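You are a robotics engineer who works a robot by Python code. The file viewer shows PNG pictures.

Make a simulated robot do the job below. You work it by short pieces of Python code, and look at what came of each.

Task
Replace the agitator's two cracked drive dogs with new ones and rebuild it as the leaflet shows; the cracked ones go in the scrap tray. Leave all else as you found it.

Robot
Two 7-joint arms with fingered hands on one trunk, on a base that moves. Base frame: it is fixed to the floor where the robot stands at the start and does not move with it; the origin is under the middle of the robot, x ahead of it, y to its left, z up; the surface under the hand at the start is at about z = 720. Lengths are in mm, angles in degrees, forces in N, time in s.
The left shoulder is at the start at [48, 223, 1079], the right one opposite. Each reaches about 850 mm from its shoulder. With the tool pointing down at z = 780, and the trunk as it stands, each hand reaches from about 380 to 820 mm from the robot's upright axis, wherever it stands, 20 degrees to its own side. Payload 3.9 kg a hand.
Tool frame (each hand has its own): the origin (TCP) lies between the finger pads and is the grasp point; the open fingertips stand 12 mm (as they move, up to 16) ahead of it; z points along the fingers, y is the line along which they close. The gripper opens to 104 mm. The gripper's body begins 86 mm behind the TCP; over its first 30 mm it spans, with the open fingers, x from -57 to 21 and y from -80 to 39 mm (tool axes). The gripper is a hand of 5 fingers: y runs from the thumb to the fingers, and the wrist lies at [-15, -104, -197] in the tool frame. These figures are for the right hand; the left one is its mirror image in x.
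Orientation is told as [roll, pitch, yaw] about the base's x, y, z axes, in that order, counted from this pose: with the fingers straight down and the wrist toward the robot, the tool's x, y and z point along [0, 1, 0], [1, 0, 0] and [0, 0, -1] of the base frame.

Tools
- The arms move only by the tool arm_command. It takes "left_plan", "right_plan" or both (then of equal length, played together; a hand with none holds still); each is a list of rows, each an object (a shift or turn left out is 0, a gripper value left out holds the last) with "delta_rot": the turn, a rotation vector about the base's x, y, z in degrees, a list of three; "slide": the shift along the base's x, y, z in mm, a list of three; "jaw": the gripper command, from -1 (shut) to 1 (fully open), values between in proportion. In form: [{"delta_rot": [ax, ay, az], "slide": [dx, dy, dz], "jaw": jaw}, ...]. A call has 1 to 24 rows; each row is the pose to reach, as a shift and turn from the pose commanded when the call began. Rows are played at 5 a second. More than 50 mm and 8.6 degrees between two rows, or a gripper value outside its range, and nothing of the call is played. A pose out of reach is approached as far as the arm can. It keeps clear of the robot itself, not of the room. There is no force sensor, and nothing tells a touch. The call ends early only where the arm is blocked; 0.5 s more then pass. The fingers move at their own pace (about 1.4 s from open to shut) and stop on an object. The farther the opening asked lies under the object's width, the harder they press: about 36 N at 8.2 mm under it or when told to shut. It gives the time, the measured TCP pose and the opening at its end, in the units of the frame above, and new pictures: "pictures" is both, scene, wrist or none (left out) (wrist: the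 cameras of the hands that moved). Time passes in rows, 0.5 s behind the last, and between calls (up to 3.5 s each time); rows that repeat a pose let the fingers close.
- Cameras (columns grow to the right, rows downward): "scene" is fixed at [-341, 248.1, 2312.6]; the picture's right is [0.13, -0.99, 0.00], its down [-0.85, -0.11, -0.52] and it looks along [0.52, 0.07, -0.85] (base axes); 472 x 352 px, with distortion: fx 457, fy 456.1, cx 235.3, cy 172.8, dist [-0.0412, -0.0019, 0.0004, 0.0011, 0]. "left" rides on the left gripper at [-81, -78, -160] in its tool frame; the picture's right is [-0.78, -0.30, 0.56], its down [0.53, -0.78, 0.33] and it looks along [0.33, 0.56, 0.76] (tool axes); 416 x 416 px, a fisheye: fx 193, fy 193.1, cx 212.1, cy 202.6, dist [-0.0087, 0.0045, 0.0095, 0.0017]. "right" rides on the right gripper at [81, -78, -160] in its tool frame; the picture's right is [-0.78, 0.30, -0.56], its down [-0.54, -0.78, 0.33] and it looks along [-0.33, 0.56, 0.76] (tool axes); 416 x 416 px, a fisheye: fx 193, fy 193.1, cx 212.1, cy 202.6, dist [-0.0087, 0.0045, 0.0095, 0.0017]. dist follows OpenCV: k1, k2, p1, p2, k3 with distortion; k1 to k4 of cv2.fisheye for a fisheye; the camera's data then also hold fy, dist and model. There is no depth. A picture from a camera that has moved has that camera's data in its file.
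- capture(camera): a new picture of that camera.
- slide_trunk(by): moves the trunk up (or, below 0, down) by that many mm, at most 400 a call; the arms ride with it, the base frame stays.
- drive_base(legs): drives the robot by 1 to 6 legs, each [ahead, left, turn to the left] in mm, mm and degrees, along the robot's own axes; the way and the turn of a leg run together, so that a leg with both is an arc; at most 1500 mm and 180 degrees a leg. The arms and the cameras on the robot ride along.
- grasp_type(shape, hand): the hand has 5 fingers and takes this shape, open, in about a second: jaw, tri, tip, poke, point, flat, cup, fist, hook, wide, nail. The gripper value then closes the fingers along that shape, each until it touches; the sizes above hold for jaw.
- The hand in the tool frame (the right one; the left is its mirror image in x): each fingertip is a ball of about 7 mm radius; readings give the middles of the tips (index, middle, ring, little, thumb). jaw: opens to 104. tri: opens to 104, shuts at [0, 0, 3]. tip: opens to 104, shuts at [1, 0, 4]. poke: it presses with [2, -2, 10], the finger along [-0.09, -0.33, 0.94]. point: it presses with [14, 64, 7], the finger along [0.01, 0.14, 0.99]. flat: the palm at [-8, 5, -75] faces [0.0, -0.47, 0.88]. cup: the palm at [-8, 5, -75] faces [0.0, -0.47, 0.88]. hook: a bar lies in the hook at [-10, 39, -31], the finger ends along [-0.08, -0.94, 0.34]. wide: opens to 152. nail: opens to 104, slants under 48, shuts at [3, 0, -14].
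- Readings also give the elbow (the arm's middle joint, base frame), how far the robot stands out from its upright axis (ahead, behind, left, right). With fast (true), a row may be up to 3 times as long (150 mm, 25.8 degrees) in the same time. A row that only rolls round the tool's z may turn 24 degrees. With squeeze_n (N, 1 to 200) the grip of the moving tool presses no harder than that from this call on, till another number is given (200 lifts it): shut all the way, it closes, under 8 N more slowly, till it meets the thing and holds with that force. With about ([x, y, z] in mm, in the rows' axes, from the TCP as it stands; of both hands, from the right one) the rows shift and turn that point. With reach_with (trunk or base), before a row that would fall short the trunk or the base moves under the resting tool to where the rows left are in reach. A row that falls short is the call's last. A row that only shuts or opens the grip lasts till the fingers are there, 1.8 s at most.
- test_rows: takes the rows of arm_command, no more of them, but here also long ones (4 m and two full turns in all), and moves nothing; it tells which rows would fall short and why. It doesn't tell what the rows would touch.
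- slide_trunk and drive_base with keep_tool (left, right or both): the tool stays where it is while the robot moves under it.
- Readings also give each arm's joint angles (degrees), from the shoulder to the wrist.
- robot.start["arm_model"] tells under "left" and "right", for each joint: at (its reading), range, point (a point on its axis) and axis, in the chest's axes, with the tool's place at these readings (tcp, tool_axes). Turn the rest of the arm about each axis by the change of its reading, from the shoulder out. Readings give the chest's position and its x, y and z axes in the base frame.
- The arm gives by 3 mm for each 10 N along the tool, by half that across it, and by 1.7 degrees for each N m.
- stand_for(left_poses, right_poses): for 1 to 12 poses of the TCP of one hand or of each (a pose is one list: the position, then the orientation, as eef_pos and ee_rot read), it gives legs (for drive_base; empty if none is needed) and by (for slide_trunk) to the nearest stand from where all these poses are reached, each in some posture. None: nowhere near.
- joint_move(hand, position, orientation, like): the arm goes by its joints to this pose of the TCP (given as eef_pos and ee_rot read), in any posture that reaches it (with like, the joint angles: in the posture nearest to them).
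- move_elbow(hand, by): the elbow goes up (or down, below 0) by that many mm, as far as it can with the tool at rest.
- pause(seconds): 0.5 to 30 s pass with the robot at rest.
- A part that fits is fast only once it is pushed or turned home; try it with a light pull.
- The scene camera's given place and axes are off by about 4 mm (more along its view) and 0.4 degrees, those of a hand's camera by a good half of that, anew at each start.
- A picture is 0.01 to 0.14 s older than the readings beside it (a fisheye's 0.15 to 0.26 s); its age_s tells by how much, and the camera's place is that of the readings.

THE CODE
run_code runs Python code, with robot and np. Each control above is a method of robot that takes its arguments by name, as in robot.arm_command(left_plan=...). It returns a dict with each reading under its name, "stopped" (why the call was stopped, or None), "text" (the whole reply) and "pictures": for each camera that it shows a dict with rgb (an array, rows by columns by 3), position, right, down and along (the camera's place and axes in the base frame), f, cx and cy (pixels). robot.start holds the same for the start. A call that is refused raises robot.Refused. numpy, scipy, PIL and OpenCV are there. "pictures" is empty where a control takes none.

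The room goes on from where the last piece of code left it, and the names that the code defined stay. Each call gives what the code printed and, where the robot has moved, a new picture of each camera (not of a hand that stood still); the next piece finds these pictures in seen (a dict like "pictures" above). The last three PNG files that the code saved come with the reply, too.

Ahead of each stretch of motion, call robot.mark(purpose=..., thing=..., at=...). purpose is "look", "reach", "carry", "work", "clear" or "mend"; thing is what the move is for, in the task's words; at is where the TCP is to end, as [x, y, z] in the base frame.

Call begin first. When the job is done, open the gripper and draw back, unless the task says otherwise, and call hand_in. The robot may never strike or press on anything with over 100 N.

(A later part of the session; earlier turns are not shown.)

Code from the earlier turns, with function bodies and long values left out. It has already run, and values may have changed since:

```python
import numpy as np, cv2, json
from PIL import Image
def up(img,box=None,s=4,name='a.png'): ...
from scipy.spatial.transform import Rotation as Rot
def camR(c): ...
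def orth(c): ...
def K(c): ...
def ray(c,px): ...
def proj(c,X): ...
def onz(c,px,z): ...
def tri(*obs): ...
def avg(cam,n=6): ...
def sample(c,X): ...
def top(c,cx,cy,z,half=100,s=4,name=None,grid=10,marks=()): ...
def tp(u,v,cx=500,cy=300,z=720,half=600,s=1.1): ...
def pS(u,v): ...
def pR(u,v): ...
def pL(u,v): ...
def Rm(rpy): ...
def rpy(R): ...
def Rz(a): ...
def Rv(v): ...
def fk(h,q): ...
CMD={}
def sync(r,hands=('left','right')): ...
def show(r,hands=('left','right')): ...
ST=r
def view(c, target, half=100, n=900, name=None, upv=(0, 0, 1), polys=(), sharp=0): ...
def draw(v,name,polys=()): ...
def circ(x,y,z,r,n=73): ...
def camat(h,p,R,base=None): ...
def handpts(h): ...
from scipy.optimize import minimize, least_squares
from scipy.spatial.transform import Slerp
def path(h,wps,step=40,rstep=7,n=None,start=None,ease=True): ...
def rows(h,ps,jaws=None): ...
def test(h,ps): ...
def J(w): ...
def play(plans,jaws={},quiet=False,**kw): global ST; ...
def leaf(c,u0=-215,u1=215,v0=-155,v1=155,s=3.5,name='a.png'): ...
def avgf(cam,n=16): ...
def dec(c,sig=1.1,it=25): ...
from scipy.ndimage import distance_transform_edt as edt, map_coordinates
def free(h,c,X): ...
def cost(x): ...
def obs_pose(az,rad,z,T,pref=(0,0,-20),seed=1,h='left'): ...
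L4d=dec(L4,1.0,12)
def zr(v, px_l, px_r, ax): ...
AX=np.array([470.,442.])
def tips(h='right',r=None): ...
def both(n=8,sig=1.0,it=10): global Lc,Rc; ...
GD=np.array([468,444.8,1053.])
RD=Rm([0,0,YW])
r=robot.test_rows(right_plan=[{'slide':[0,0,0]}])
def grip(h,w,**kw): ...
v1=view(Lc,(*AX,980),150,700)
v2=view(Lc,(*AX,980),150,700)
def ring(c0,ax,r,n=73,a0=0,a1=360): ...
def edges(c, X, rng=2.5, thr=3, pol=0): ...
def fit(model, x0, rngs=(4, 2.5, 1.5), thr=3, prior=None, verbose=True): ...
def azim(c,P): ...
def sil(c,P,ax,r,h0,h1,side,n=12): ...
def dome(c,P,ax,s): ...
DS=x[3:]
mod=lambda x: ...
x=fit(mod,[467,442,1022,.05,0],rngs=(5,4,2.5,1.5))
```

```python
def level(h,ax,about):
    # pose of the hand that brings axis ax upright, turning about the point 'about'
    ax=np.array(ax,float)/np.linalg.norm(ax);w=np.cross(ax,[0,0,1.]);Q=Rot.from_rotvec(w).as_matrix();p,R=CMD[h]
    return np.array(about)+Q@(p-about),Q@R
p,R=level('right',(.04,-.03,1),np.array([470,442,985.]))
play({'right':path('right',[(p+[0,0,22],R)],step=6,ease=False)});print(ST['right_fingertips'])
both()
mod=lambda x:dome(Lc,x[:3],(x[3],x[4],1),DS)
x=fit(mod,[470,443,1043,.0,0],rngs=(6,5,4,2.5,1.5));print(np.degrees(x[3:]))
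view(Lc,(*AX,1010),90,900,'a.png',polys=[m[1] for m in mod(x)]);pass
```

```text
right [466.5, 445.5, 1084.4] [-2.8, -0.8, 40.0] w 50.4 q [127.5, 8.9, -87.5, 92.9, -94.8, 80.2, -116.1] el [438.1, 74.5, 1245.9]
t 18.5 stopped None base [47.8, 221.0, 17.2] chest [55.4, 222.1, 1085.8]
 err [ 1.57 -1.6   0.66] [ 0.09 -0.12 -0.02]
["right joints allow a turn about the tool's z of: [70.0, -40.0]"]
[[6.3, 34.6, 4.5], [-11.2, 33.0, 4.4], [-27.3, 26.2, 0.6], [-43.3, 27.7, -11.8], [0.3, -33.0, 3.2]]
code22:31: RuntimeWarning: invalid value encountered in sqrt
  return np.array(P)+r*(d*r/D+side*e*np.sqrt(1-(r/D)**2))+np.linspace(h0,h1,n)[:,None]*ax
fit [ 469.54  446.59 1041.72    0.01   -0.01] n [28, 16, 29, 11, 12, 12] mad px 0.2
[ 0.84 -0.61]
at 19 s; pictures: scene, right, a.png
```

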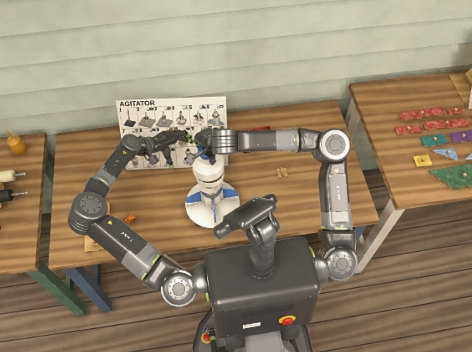

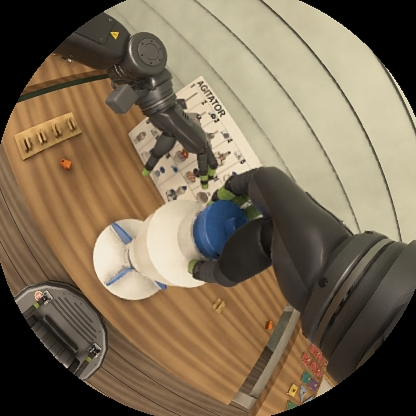

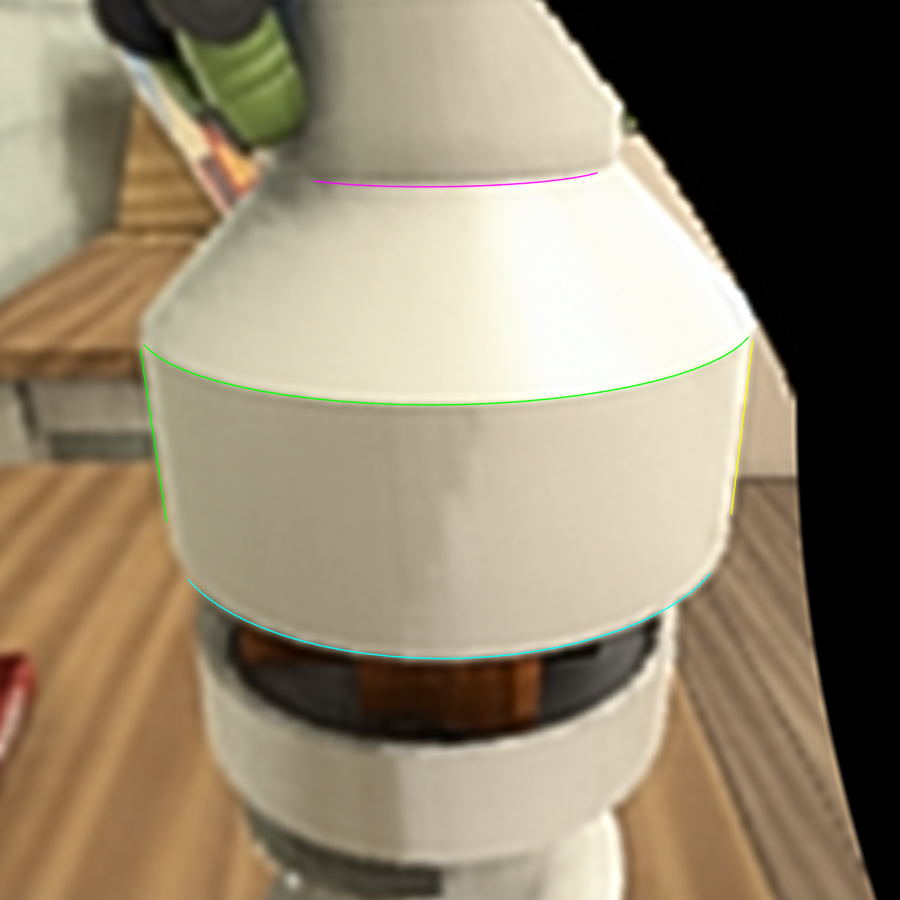

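```python
p,R=level('right',(.012,-.009,1),np.array([470,442,1042.]))
DOME_HOLD=(p.copy(),R.copy());DOME_OFF=p-np.array([469.5,443,1002.4])
Rt=Rz(-35)@R;pt=np.array([532,37,720])+Rz(-35)@DOME_OFF;print(pt)
pp=path('right',[(p+[0,0,45],R),(p+[3,-35,72],R),(np.array([500,250,1110]),Rz(-15)@R),(pt+[0,15,110],Rt),(pt+[0,0,25],Rt)],step=40)
test('right',pp)
print([ (q-DOME_OFF).round() for q,_ in pp[:9]])
robot.mark(purpose='carry',thing='dome with cup and lid',at=list(map(float,pt)))
play({'right':pp});print(ST['right_fingertips'])
both();S3=avgf('scene',4)
vL=view(Lc,(*AX,1000),70,1000,'a.png');vS=view(S3,(*AX,1000),90,900,'b.png');view(Rc,(532,37,760),120,900,'c.png',polys=[circ(532,37,745,53.5),circ(532,37,784,53.5)]);pass
```

```text
[530.41  43.58 801.23]
every row is in reach
right fingertips at the last pose, as now bent (base frame): [[564.0, 50.0, 823.0], [565.0, 33.0, 824.0], [559.0, 17.0, 828.0], [562.0, 2.0, 842.0], [498.0, 38.0, 824.0]]
[array([ 470.,  443., 1017.]), array([ 470.,  443., 1049.]), array([ 472.,  412., 1074.]), array([ 477.,  377., 1072.]), array([ 485.,  340., 1064.]), array([ 493.,  302., 1052.]), array([ 501.,  266., 1038.]), array([ 507.,  234., 1023.]), array([ 513.,  203., 1005.])]
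right [530.5, 42.2, 827.1] [-3.5, -0.6, 5.3] w 50.4 q [99.4, 77.2, -106.5, 136.1, -138.5, 73.4, -100.3] el [337.6, -255.3, 1081.7]
t 23.4 stopped None base [47.8, 221.0, 17.2] chest [54.4, 220.4, 1088.8]
 err [ 0.09 -1.38  0.87] [0.1  0.25 0.27]
["right joints allow a turn about the tool's z of: [300.0, -40.0]"]
[[6.8, 32.5, 5.1], [-10.7, 32.6, 2.9], [-27.3, 26.2, 0.6], [-43.3, 27.7, -11.8], [0.8, -34.2, 3.4]]
at 23 s; pictures: scene, right, a.png, b.png, c.png
```

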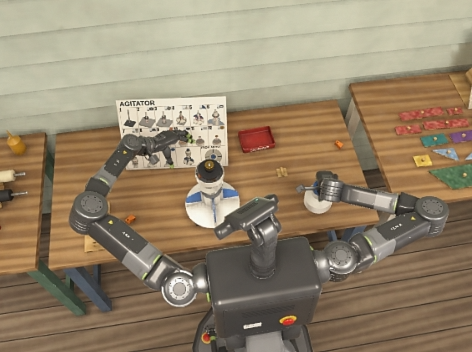

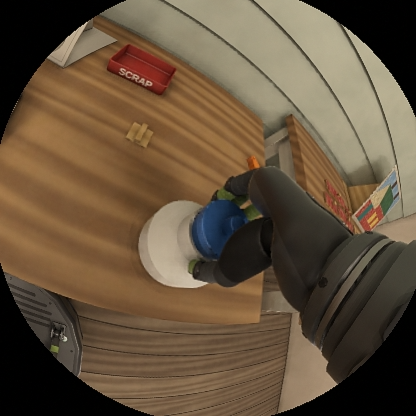

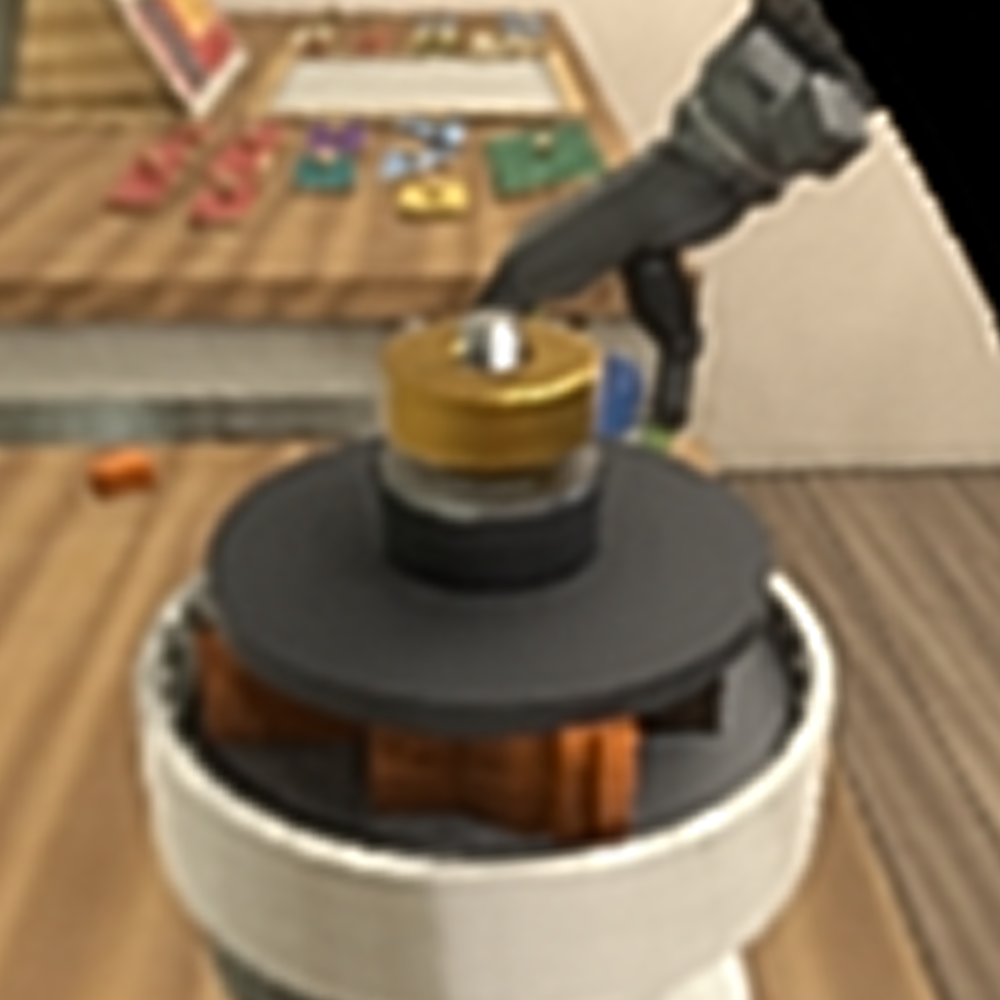

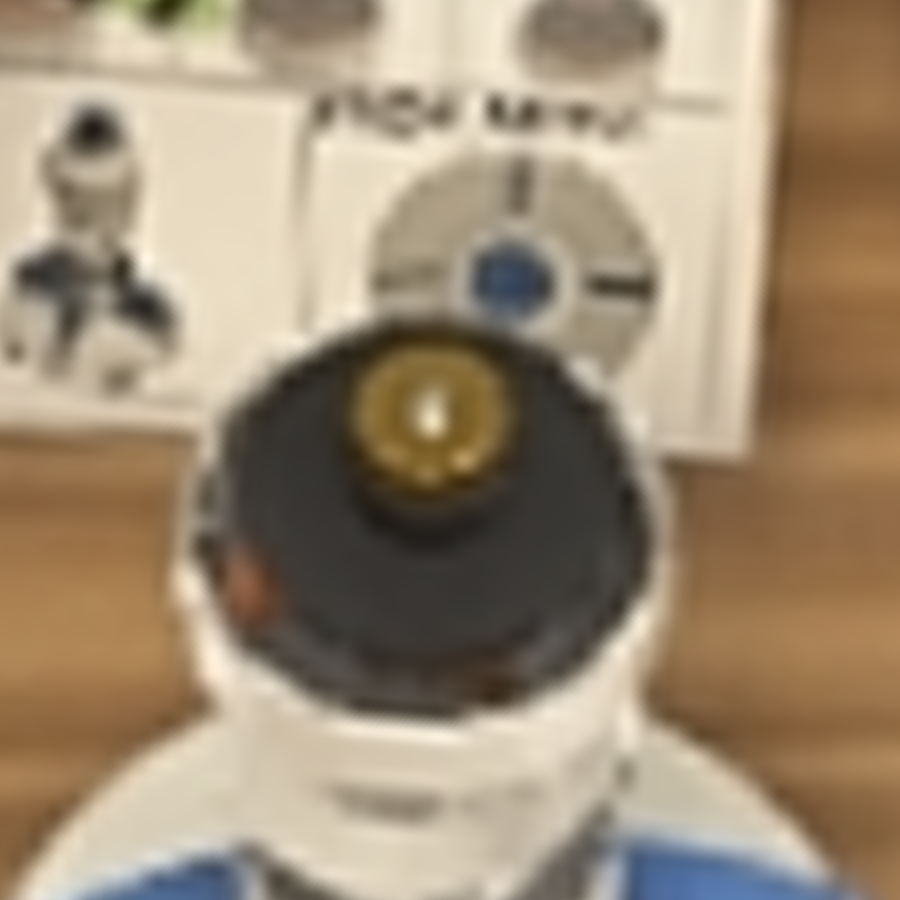

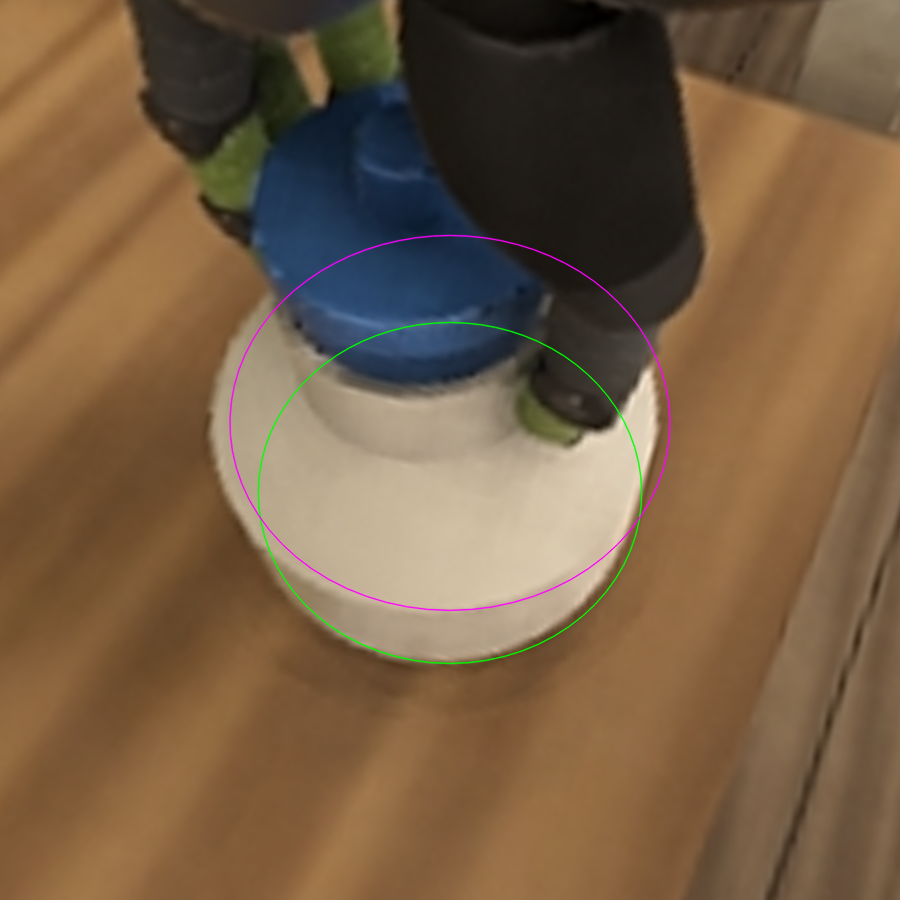

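```python
def domeR(c,P,ax):
    rn,rs,hn,hb,ht=DS;ax=np.array(ax)/np.linalg.norm(ax);a=azim(c,P);P=np.array(P)
    return [(c,ring(P,ax,rs,50,a-105,a+75)),(c,ring(P+hn*ax,ax,rn+.8,14,a-70,a+25)),(c,ring(P+hb*ax,ax,rs,24,a-50,a+50)),(c,ring(P+71.5*ax,ax,28.4,24,a-120,a-60)),(c,ring(P+ht*ax,ax,25.5,12,a-40,a+30))]
mod=lambda x:domeR(Rc,x[:3],(x[3],x[4],1))
x=fit(mod,[534,40,785,.03,0.03],rngs=(4,3,2.5,1.5),thr=2);print(np.degrees(x[3:]))
view(Rc,(532,37,790),80,900,'a.png',polys=[m[1] for m in mod(x)]);pass
```

```text
fit [534.46  40.48 785.71  -0.     0.05] n [48, 14, 24, 22, 11] mad px 0.26
[-0.24  3.13]
at 23 s; pictures: a.png
```

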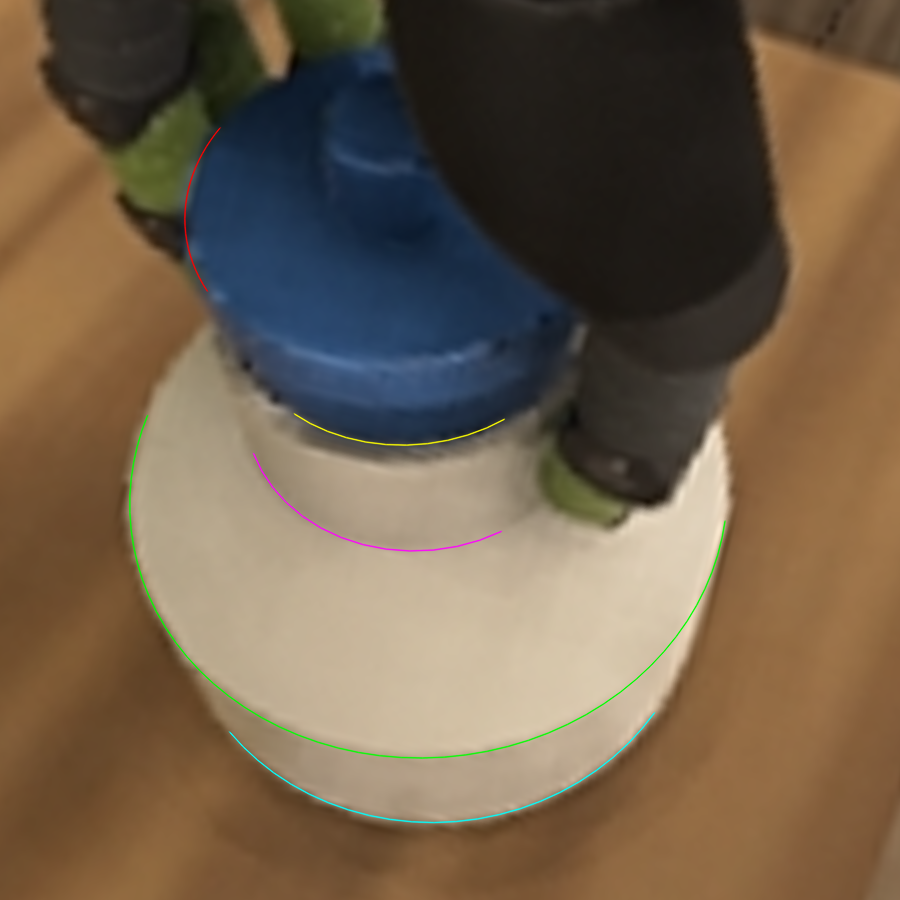

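```python
p,R=level('right',(0,.054,1),np.array([534.6,38.3,746.4]));print(p,rpy(R))
play({'right':[(p+[0,0,-8],Slerp([0,1],Rot.from_matrix([CMD['right'][1],R]))(.5).as_matrix())]+[(p+[0,0,-d],R) for d in(16,21,24,26,27)]});print(ST['right_fingertips'])
Rc=avgf('right',4)
mod=lambda x:domeR(Rc,x[:3],(x[3],x[4],1))
x=fit(mod,[534.6,38.3,759,0,0],rngs=(4,3,2.5,1.5),thr=2);print(np.degrees(x[3:]))
view(Rc,(532,37,760),80,900,'a.png',polys=[m[1] for m in mod(x)]);pass
```

```text
[530.41  39.27 826.4 ] [-0.55 -1.11  4.97]
right [531.3, 35.3, 800.8] [-0.5, -1.2, 5.3] w 50.4 q [95.1, 79.6, -108.3, 134.8, -144.3, 66.5, -97.9] el [326.3, -265.1, 1075.3]
t 24.8 stopped None base [47.8, 221.0, 17.2] chest [54.3, 220.3, 1088.8]
 err [ 0.89 -3.97  1.4 ] [ 0.05 -0.08  0.33]
["right joints allow a turn about the tool's z of: [300.0, -40.0]"]
[[6.8, 32.5, 5.1], [-10.7, 32.6, 2.9], [-27.3, 26.2, 0.6], [-43.3, 27.7, -11.8], [0.8, -34.2, 3.4]]
fit [536.17  34.61 758.82  -0.01   0.  ] n [49, 12, 24, 24, 7] mad px 0.23
[-0.68  0.24]
at 25 s; pictures: scene, right, a.png
```

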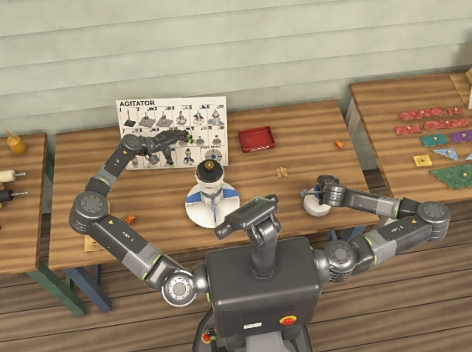

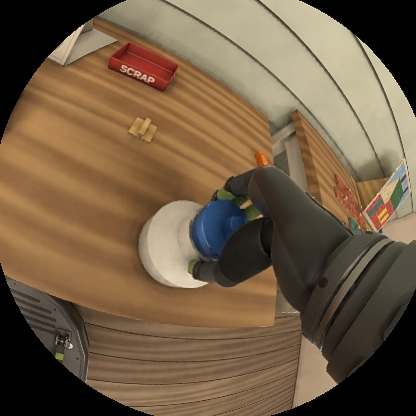

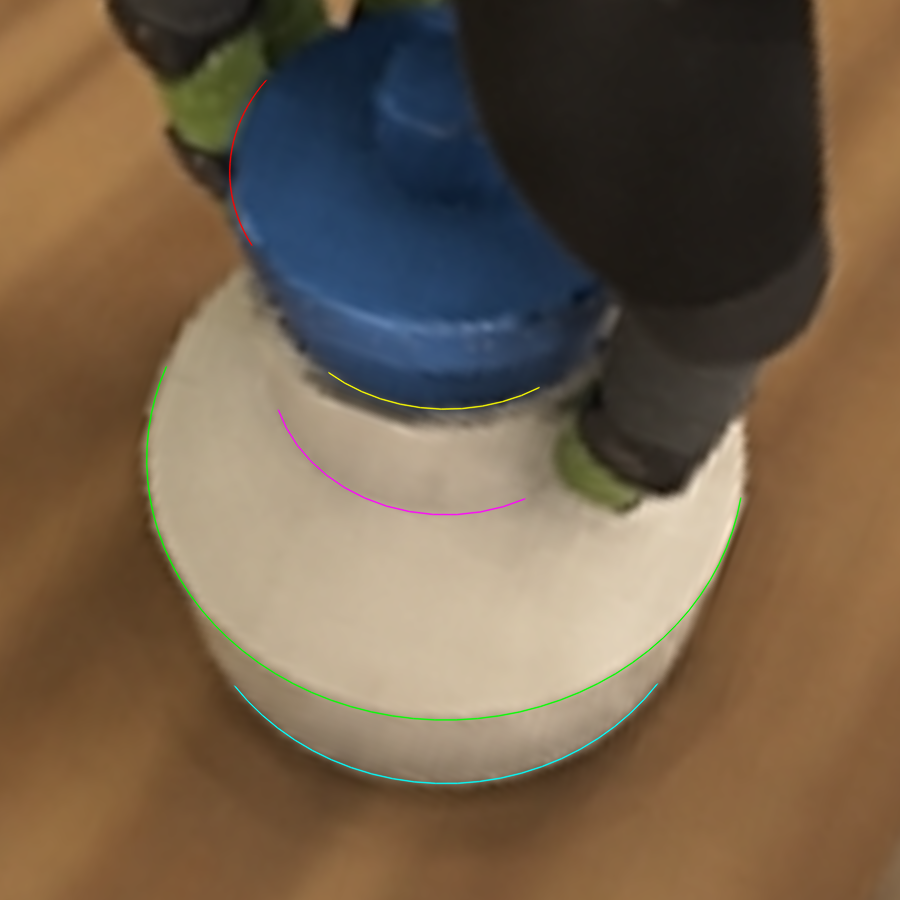

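```python
DOME_SET=(CMD['right'][0].copy(),CMD['right'][1].copy());xd0=x.copy()
robot.mark(purpose='clear',thing='dome with cup and lid',at=[530,39,880])
grip('right',84);print(ST['right_fingertips'])
Rc=avgf('right',4)
x=fit(mod,xd0,rngs=(4,3,2.5,1.5),thr=2);print(np.degrees(x[3:]));xd1=x.copy();RcDome=Rc
view(Rc,(532,37,760),80,700,'a.png',polys=[m[1] for m in mod(x)])
L5=avgf('left',24);Lc=dec(L5,1.0,20)
vL=view(Lc,(*AX,1012),32,1000,'b.png')
view(Rc,(660,188,725),40,800,'c.png');pass
```

```text
right [530.6, 36.1, 801.3] [-0.5, -1.2, 5.2] w 84.5 q [95.2, 79.6, -108.3, 134.9, -144.2, 66.6, -98.0] el [326.3, -265.1, 1075.3]
t 26.2 stopped None base [47.8, 221.0, 17.2] chest [54.2, 220.3, 1088.8]
 err [ 0.19 -3.17  1.9 ] [ 0.05 -0.08  0.23]
["right joints allow a turn about the tool's z of: [300.0, -40.0]"]
[[5.8, 49.6, 4.7], [-11.0, 48.5, 4.5], [-27.1, 49.2, 1.3], [-43.0, 48.6, -14.7], [0.0, -50.3, 2.8]]
fit [534.55  36.61 759.06  -0.01   0.01] n [48, 14, 24, 24, 12] mad px 0.2
[-0.4  0.6]
at 26 s; pictures: scene, right, a.png, b.png, c.png
```

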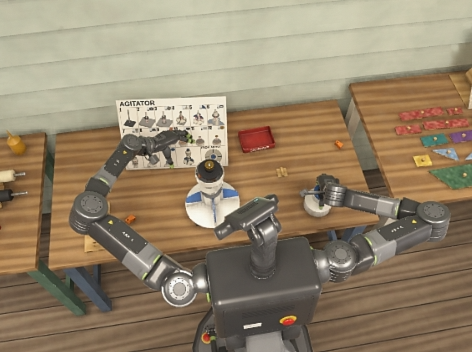

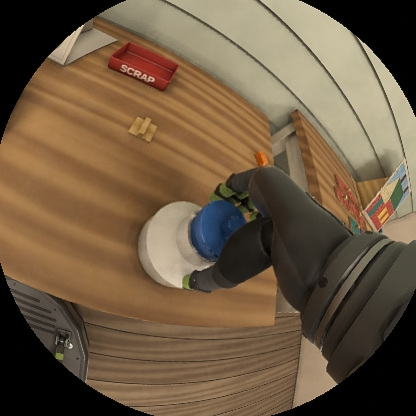

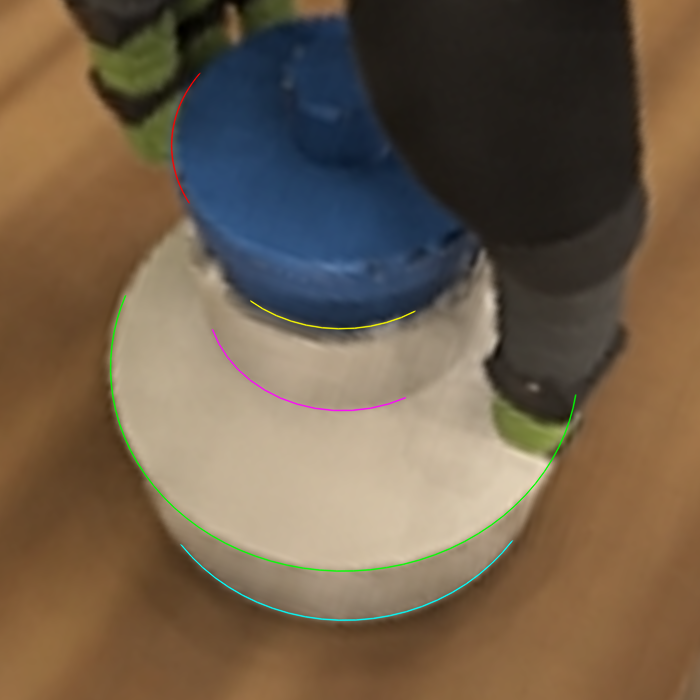

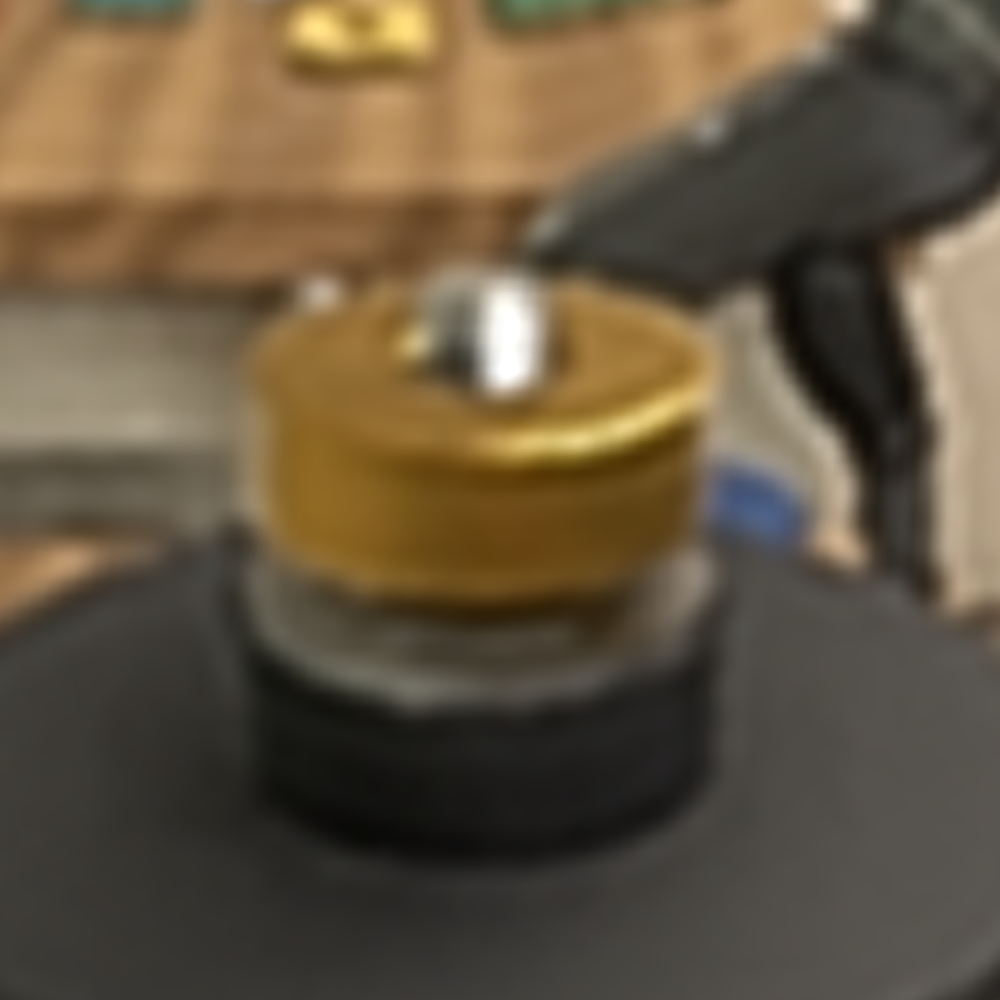

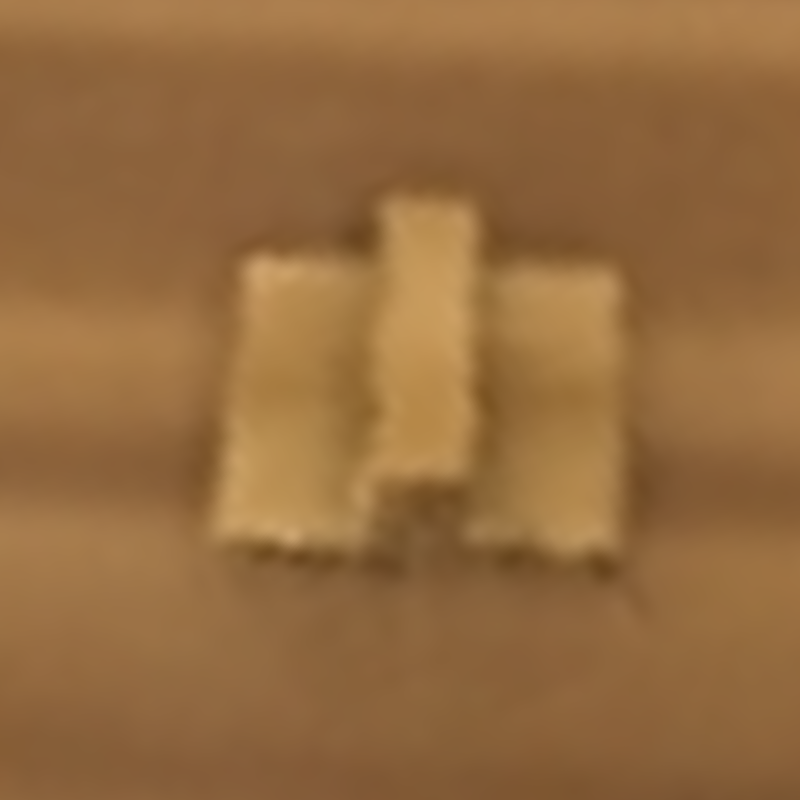

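```python
a=azim(Lc,(*AX,0))
for nm,a_,b_ in[('nut top',(248,365),(716,362)),('nut bot',(268,520),(700,520)),('washer',(245,595),(722,590)),('hub bot',(255,760),(712,760)),('tip',(418,310),(550,310))]:
    print(nm,zr(vL,a_,b_,AX))
YN=20;RN=Rm([0,0,YN])
p0,R0_=CMD['right']
play({'right':path('right',[(p0+[0,0,72],R0_)],step=30)},quiet=True)
robot.mark(purpose='reach',thing='nut',at=[470,442,1022])
r=robot.grasp_type(shape='tri',hand='right')
pp=path('right',[((515,170,1020),Rm([0,0,10])),((480,370,1075),RN),((468.5,444,1058),RN)]);test('right',pp)
play({'right':pp},{'right':J(48)});print(ST['right_fingertips'])
both(12,1.0,15)
vL=view(Lc,(*AX,1025),55,900,'a.png',polys=list(tips()));vR=view(Rc,(*AX,1020),55,900,'b.png',polys=list(tips()))
```

```text
nut top {'z': np.float64(1021.8), 'r': np.float64(14.6), 'off': np.float64(1.1)}
nut bot {'z': np.float64(1011.1), 'r': np.float64(13.8), 'off': np.float64(1.0)}
washer {'z': np.float64(1006.1), 'r': np.float64(15.4), 'off': np.float64(1.0)}
hub bot {'z': np.float64(993.8), 'r': np.float64(15.2), 'off': np.float64(1.1)}
tip {'z': np.float64(1024.9), 'r': np.float64(4.1), 'off': np.float64(1.0)}
["right joints allow a turn about the tool's z of: [300.0, -40.0]"]
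every row is in reach
right fingertips at the last pose, as now bent (base frame): [[519.0, 469.0, 1055.0], [528.0, 454.0, 1055.0], [471.0, 415.0, 1112.0], [473.0, 404.0, 1117.0], [414.0, 422.0, 1057.0]]
right [470.3, 443.1, 1057.6] [0.0, 0.1, 20.0] w 47.3 q [122.6, 5.5, -86.7, 93.0, -101.2, 90.9, -95.3] el [441.4, 93.7, 1228.6]
t 33.0 stopped None base [47.8, 221.0, 17.2] chest [55.1, 222.7, 1090.0]
 err [ 1.8 -0.9 -0.4] [-0.03  0.09  0.  ]
["right joints allow a turn about the tool's z of: [60.0, -60.0]"]
[[8.9, 31.0, 4.2], [-9.5, 31.2, 3.9], [-24.7, -6.9, -55.3], [-36.1, -7.6, -61.4], [0.1, -31.7, 2.1]]
at 33 s; pictures: scene, right, a.png, b.png
```

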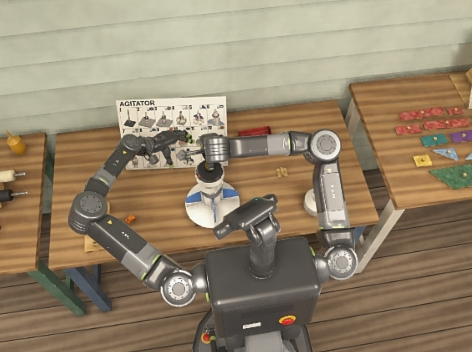

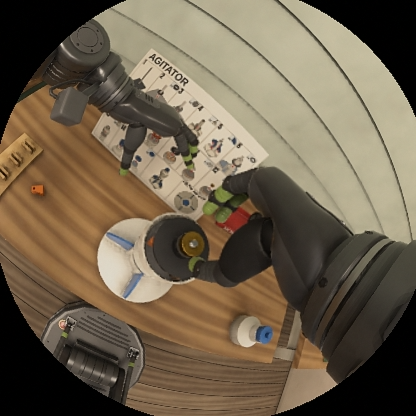

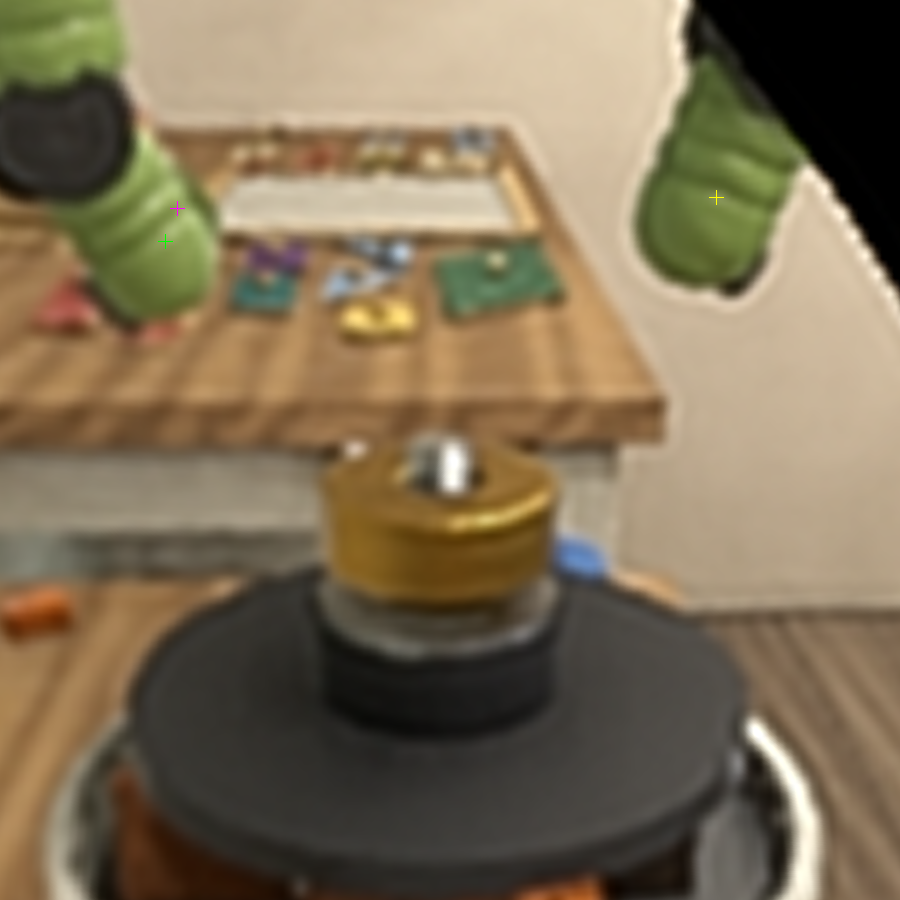

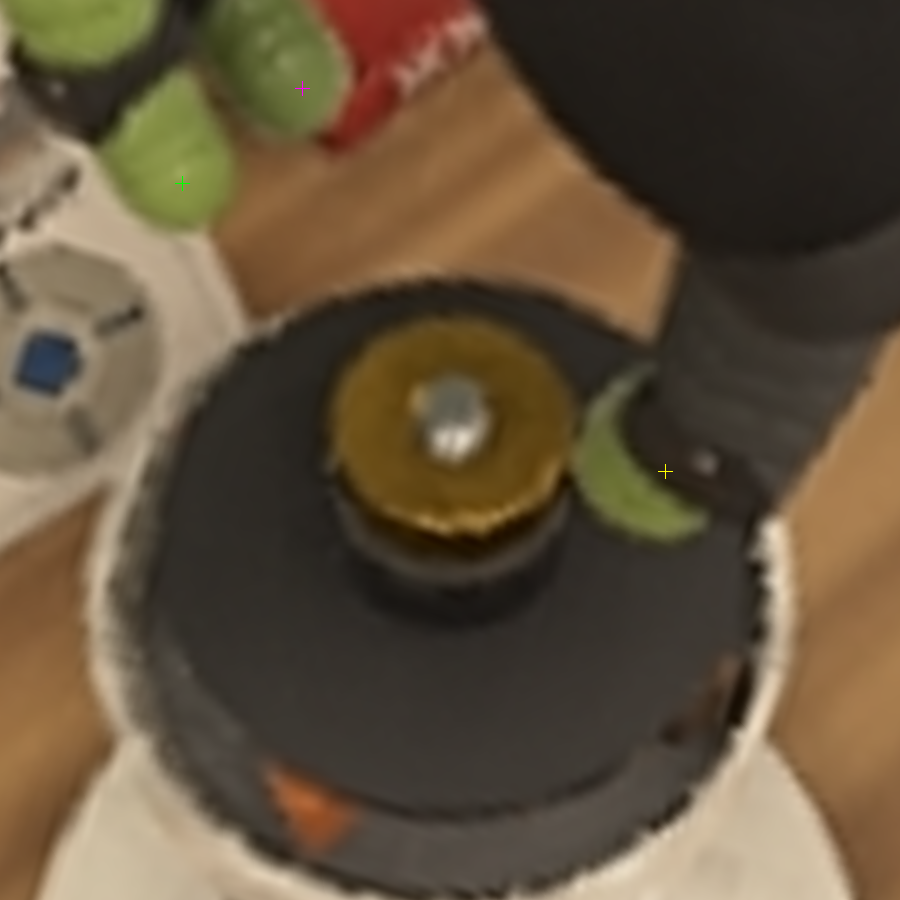

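```python
def shifted(c,d): e=dict(c);e['position']=c['position']+np.array(d);return e
def stackL(c,x):
    X,Y,znt,znb,zw,zhb,zct,zcb,zr_,rn,rh,rc,rr=x;a=azim(c,(X,Y,0));U=(0,0,1)
    return [(c,ring((X,Y,znt),U,rn,10,a-75,a-10)),(c,ring((X,Y,znb),U,rn,12,a-45,a+45)),(c,ring((X,Y,zw),U,rh,14,a-65,a+65)),(c,ring((X,Y,zhb),U,rh,14,a-70,a+70)),
      (c,ring((X,Y,zct),U,rc,24,a+85,a+120)),(c,ring((X,Y,zct),U,rc,24,a-70,a+70)),(c,ring((X,Y,zct),U,rc,14,a-135,a-100)),(c,ring((X,Y,zcb),U,rc,12,a-30,a+30)),(c,ring((X,Y,zr_),U,rr-3,30,a-60,a+60)),(c,sil(c,(X,Y,0),U,rn,znb+1,znt-1,1,5)),(c,sil(c,(X,Y,0),U,rn,znb+1,znt-1,-1,5)),(c,sil(c,(X,Y,0),U,rr,zr_-14,zr_-2,1,8)),(c,sil(c,(X,Y,0),U,rr,zr_-14,zr_-2,-1,8))]
x0=[471,442,1021.8,1011,1004,994,994,990,979,14.5,15,40,50]
xl=fit(lambda x:stackL(Lc,x),x0,rngs=(3,2,1.5),prior=[0,1]+[0.02]*11)
view(Lc,(*AX,1000),60,1000,'a.png',polys=[m[1] for m in stackL(Lc,xl)])
def stackR(c,P):
    X,Y,dz=P;_,_,znt,znb,zw,zhb,zct,zcb,zr_,rn,rh,rc,rr=xl;a=azim(c,(X,Y,0));U=(0,0,1)
    return [(c,ring((X,Y,znt+dz),U,rn,30,a+110,a+290)),(c,ring((X,Y,zct+dz),U,rc,24,a+155,a+220)),(c,ring((X,Y,zr_+dz),U,rr,24,a-100,a-50)),(c,ring((X,Y,zr_+dz),U,rr,24,a+50,a+90)),(c,ring((X,Y,zr_+dz),U,rr-3,24,a-45,a+45))]
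xr=fit(lambda x:stackR(Rc,x),[470,442,2],rngs=(3,2,1.5))
view(Rc,(*AX,1000),60,1000,'b.png',polys=[m[1] for m in stackR(Rc,xr)])
tl=[(165,268),(172,228),(698,230)];tr=[(183,180),(297,85),(645,468)]
for i,j in((0,0),(1,1),(2,4)):
    X=tips()[j];d=ray(vL,tl[i]);e=Lc['position']+d*((X-Lc['position'])@d)-X
    d=ray(vR,tr[i]);e2=Rc['position']+d*((X-Rc['position'])@d)-X;print('seen-true L',e,'R',e2)
```

```text
fit [ 471.66  442.01 1021.13 1011.42 1004.6   993.1   993.47  988.71  976.42   14.73   15.28   39.86   50.29] n [8, 12, 14, 14, 21, 24, 14, 12, 30, 5, 3, 8, 7] mad px 0.15
fit [473.54 441.07  -0.16] n [30, 24, 17, 20, 24] mad px 0.4
seen-true L [-0.12  0.62 -2.77] R [ 0.24 -0.21  0.22]
seen-true L [ 0.43  0.7  -2.34] R [0.43 0.37 0.25]
seen-true L [ 1.77  0.89 -3.81] R [ 1.24  1.63 -0.02]
at 33 s; pictures: a.png, b.png
```

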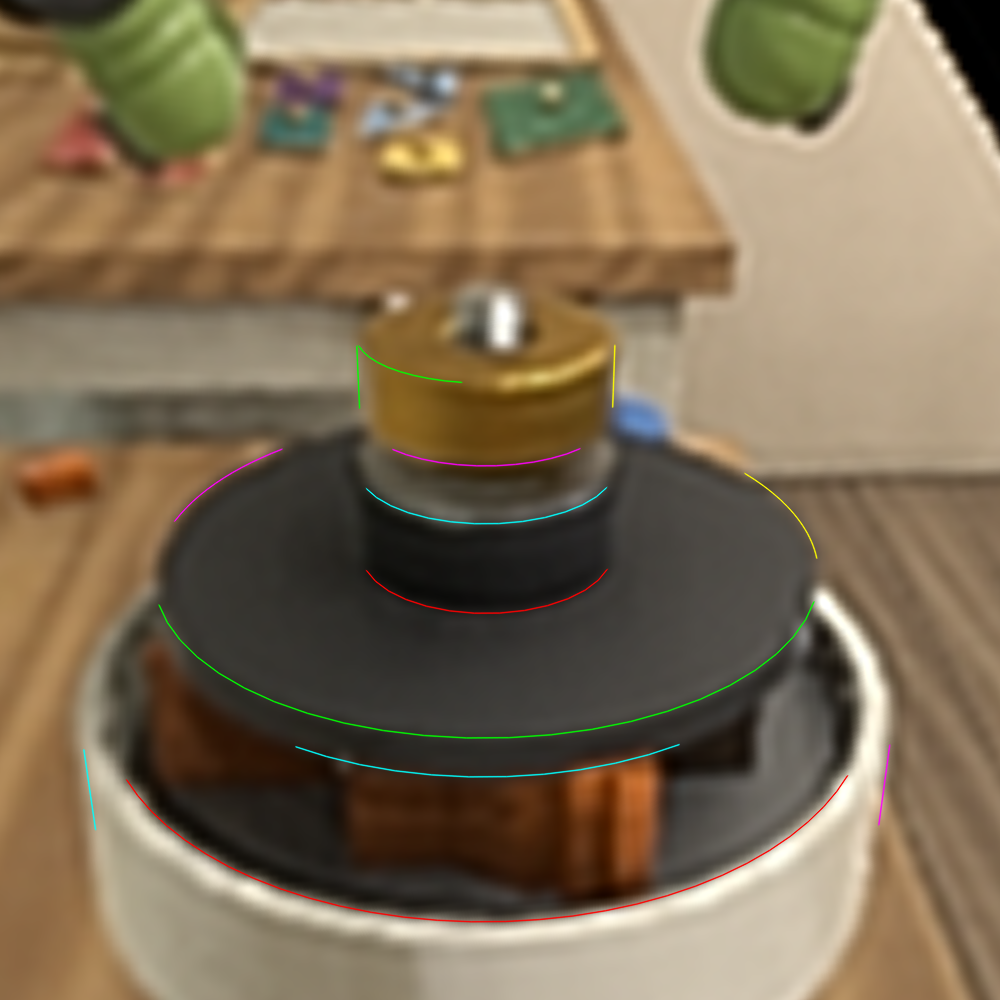

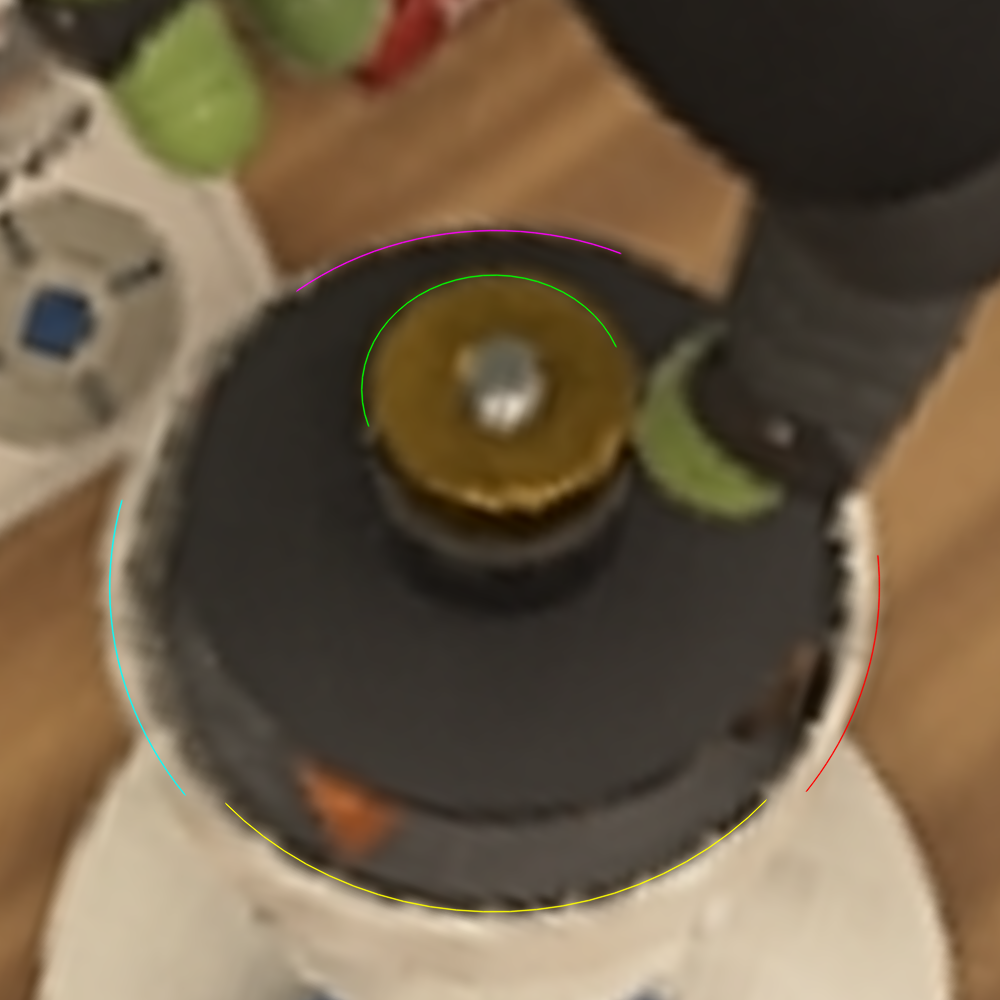

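```python
def intool(X,h='right',r=None):
    r=r or ST;return (np.array(X)-np.array(r[h+'_eef_pos']))@Rm(r[h+'_ee_rot'])
Nc=onz(vR,(453,425),1024.2);print(Nc,intool(Nc))
t=intool(Nc)
# want nut top centre at tool (0,+0.7,-2): tips at 5.5 under the top
GN=CMD['right'][0]+RN@(t-np.array([0,.7,-2.0]));print(GN)
play({'right':path('right',[(GN,RN)],step=12)},{'right':J(42)});print(ST['right_fingertips'])
both(12,1.0,15)
vL=view(Lc,(*AX,1020),45,900,'a.png');vR=view(Rc,(*AX,1020),45,900,'b.png',polys=list(tips()))
```

```text
[ 470.75  441.17 1024.2 ] [-1.97 -0.18 33.4 ]
[ 468.35  441.85 1022.6 ]
right [468.7, 440.2, 1024.3] [0.0, 0.1, 20.0] w 41.9 q [119.9, 5.9, -89.2, 96.6, -104.2, 89.1, -91.8] el [446.4, 95.9, 1211.4]
t 34.2 stopped None base [47.8, 221.0, 17.2] chest [55.2, 222.8, 1090.0]
 err [ 0.35 -1.65  1.7 ] [-0.03  0.09  0.  ]
["right joints allow a turn about the tool's z of: [70.0, -60.0]"]
[[9.1, 27.5, 3.9], [-8.8, 28.1, 4.2], [-24.7, -6.9, -55.3], [-36.1, -7.6, -61.4], [-0.2, -28.9, 3.1]]
at 34 s; pictures: scene, right, a.png, b.png
```

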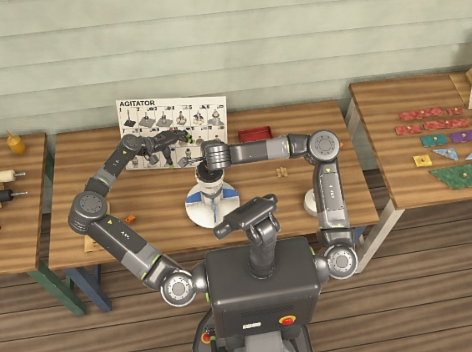

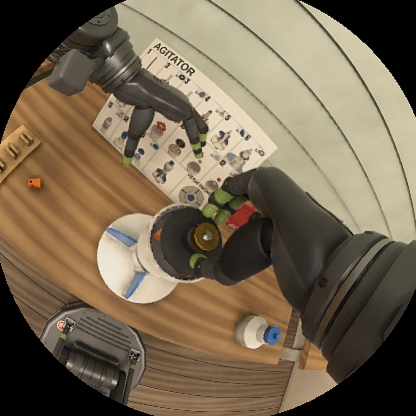

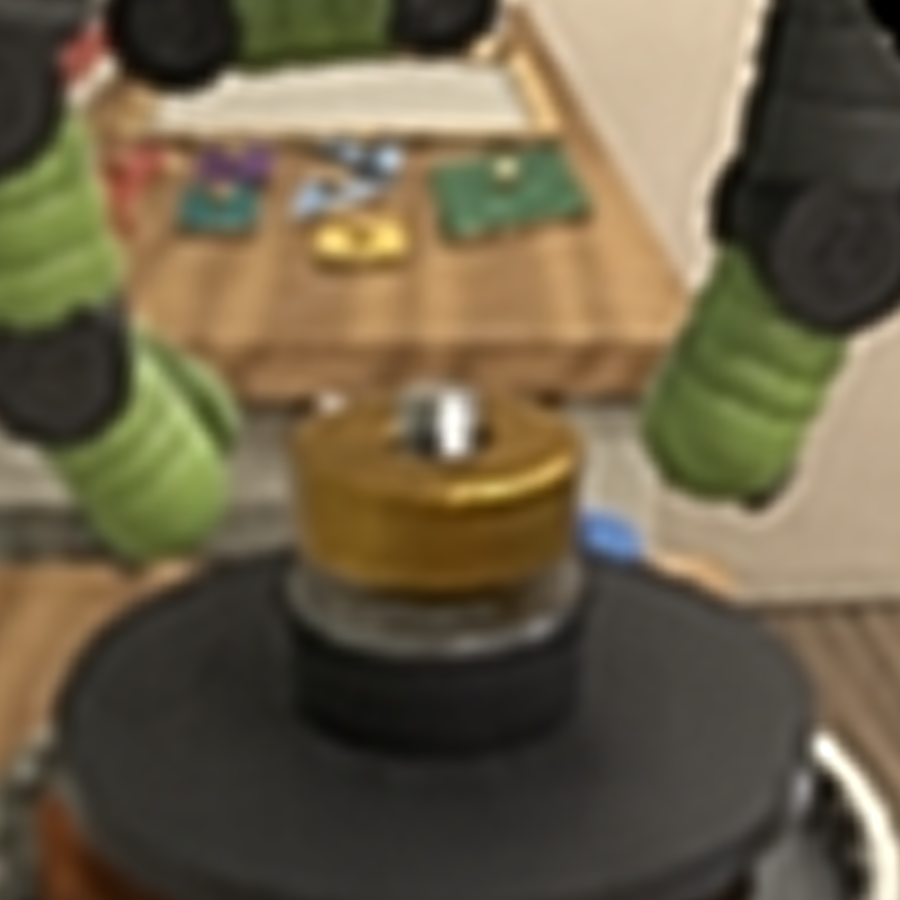

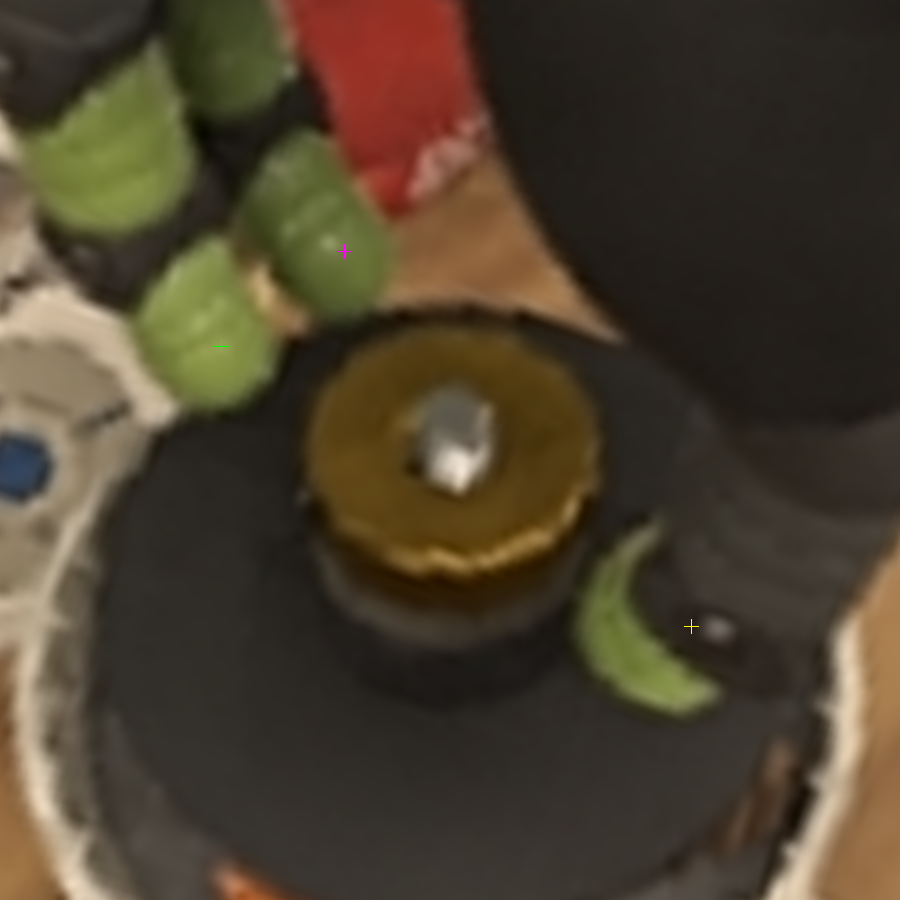

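```python
print(Lc['age_s'],Lc['position'],Rc['position'])
both(12,1.0,15);print(Lc['age_s'],Lc['position'],Rc['position'])
vL=view(Lc,(*AX,1020),45,900,'a.png');vR=view(Rc,(*AX,1020),45,900,'b.png',polys=list(tips()))
print(robot.test_rows(right_plan=[{'slide':[0,0,0]}])['text'])
```

```text
0.239 [ 427.9  604.3 1085.1] [ 368.2  488.7 1183.4]
0.239 [ 427.9  604.3 1085.1] [ 368.2  488.7 1183.4]
every row is in reach
right fingertips at the last pose, as now bent (base frame): [[492.0, 458.0, 1019.0], [498.0, 441.0, 1019.0], [471.0, 414.0, 1078.0], [474.0, 403.0, 1085.0], [443.0, 430.0, 1020.0]]
at 34 s; pictures: scene, a.png, b.png
```

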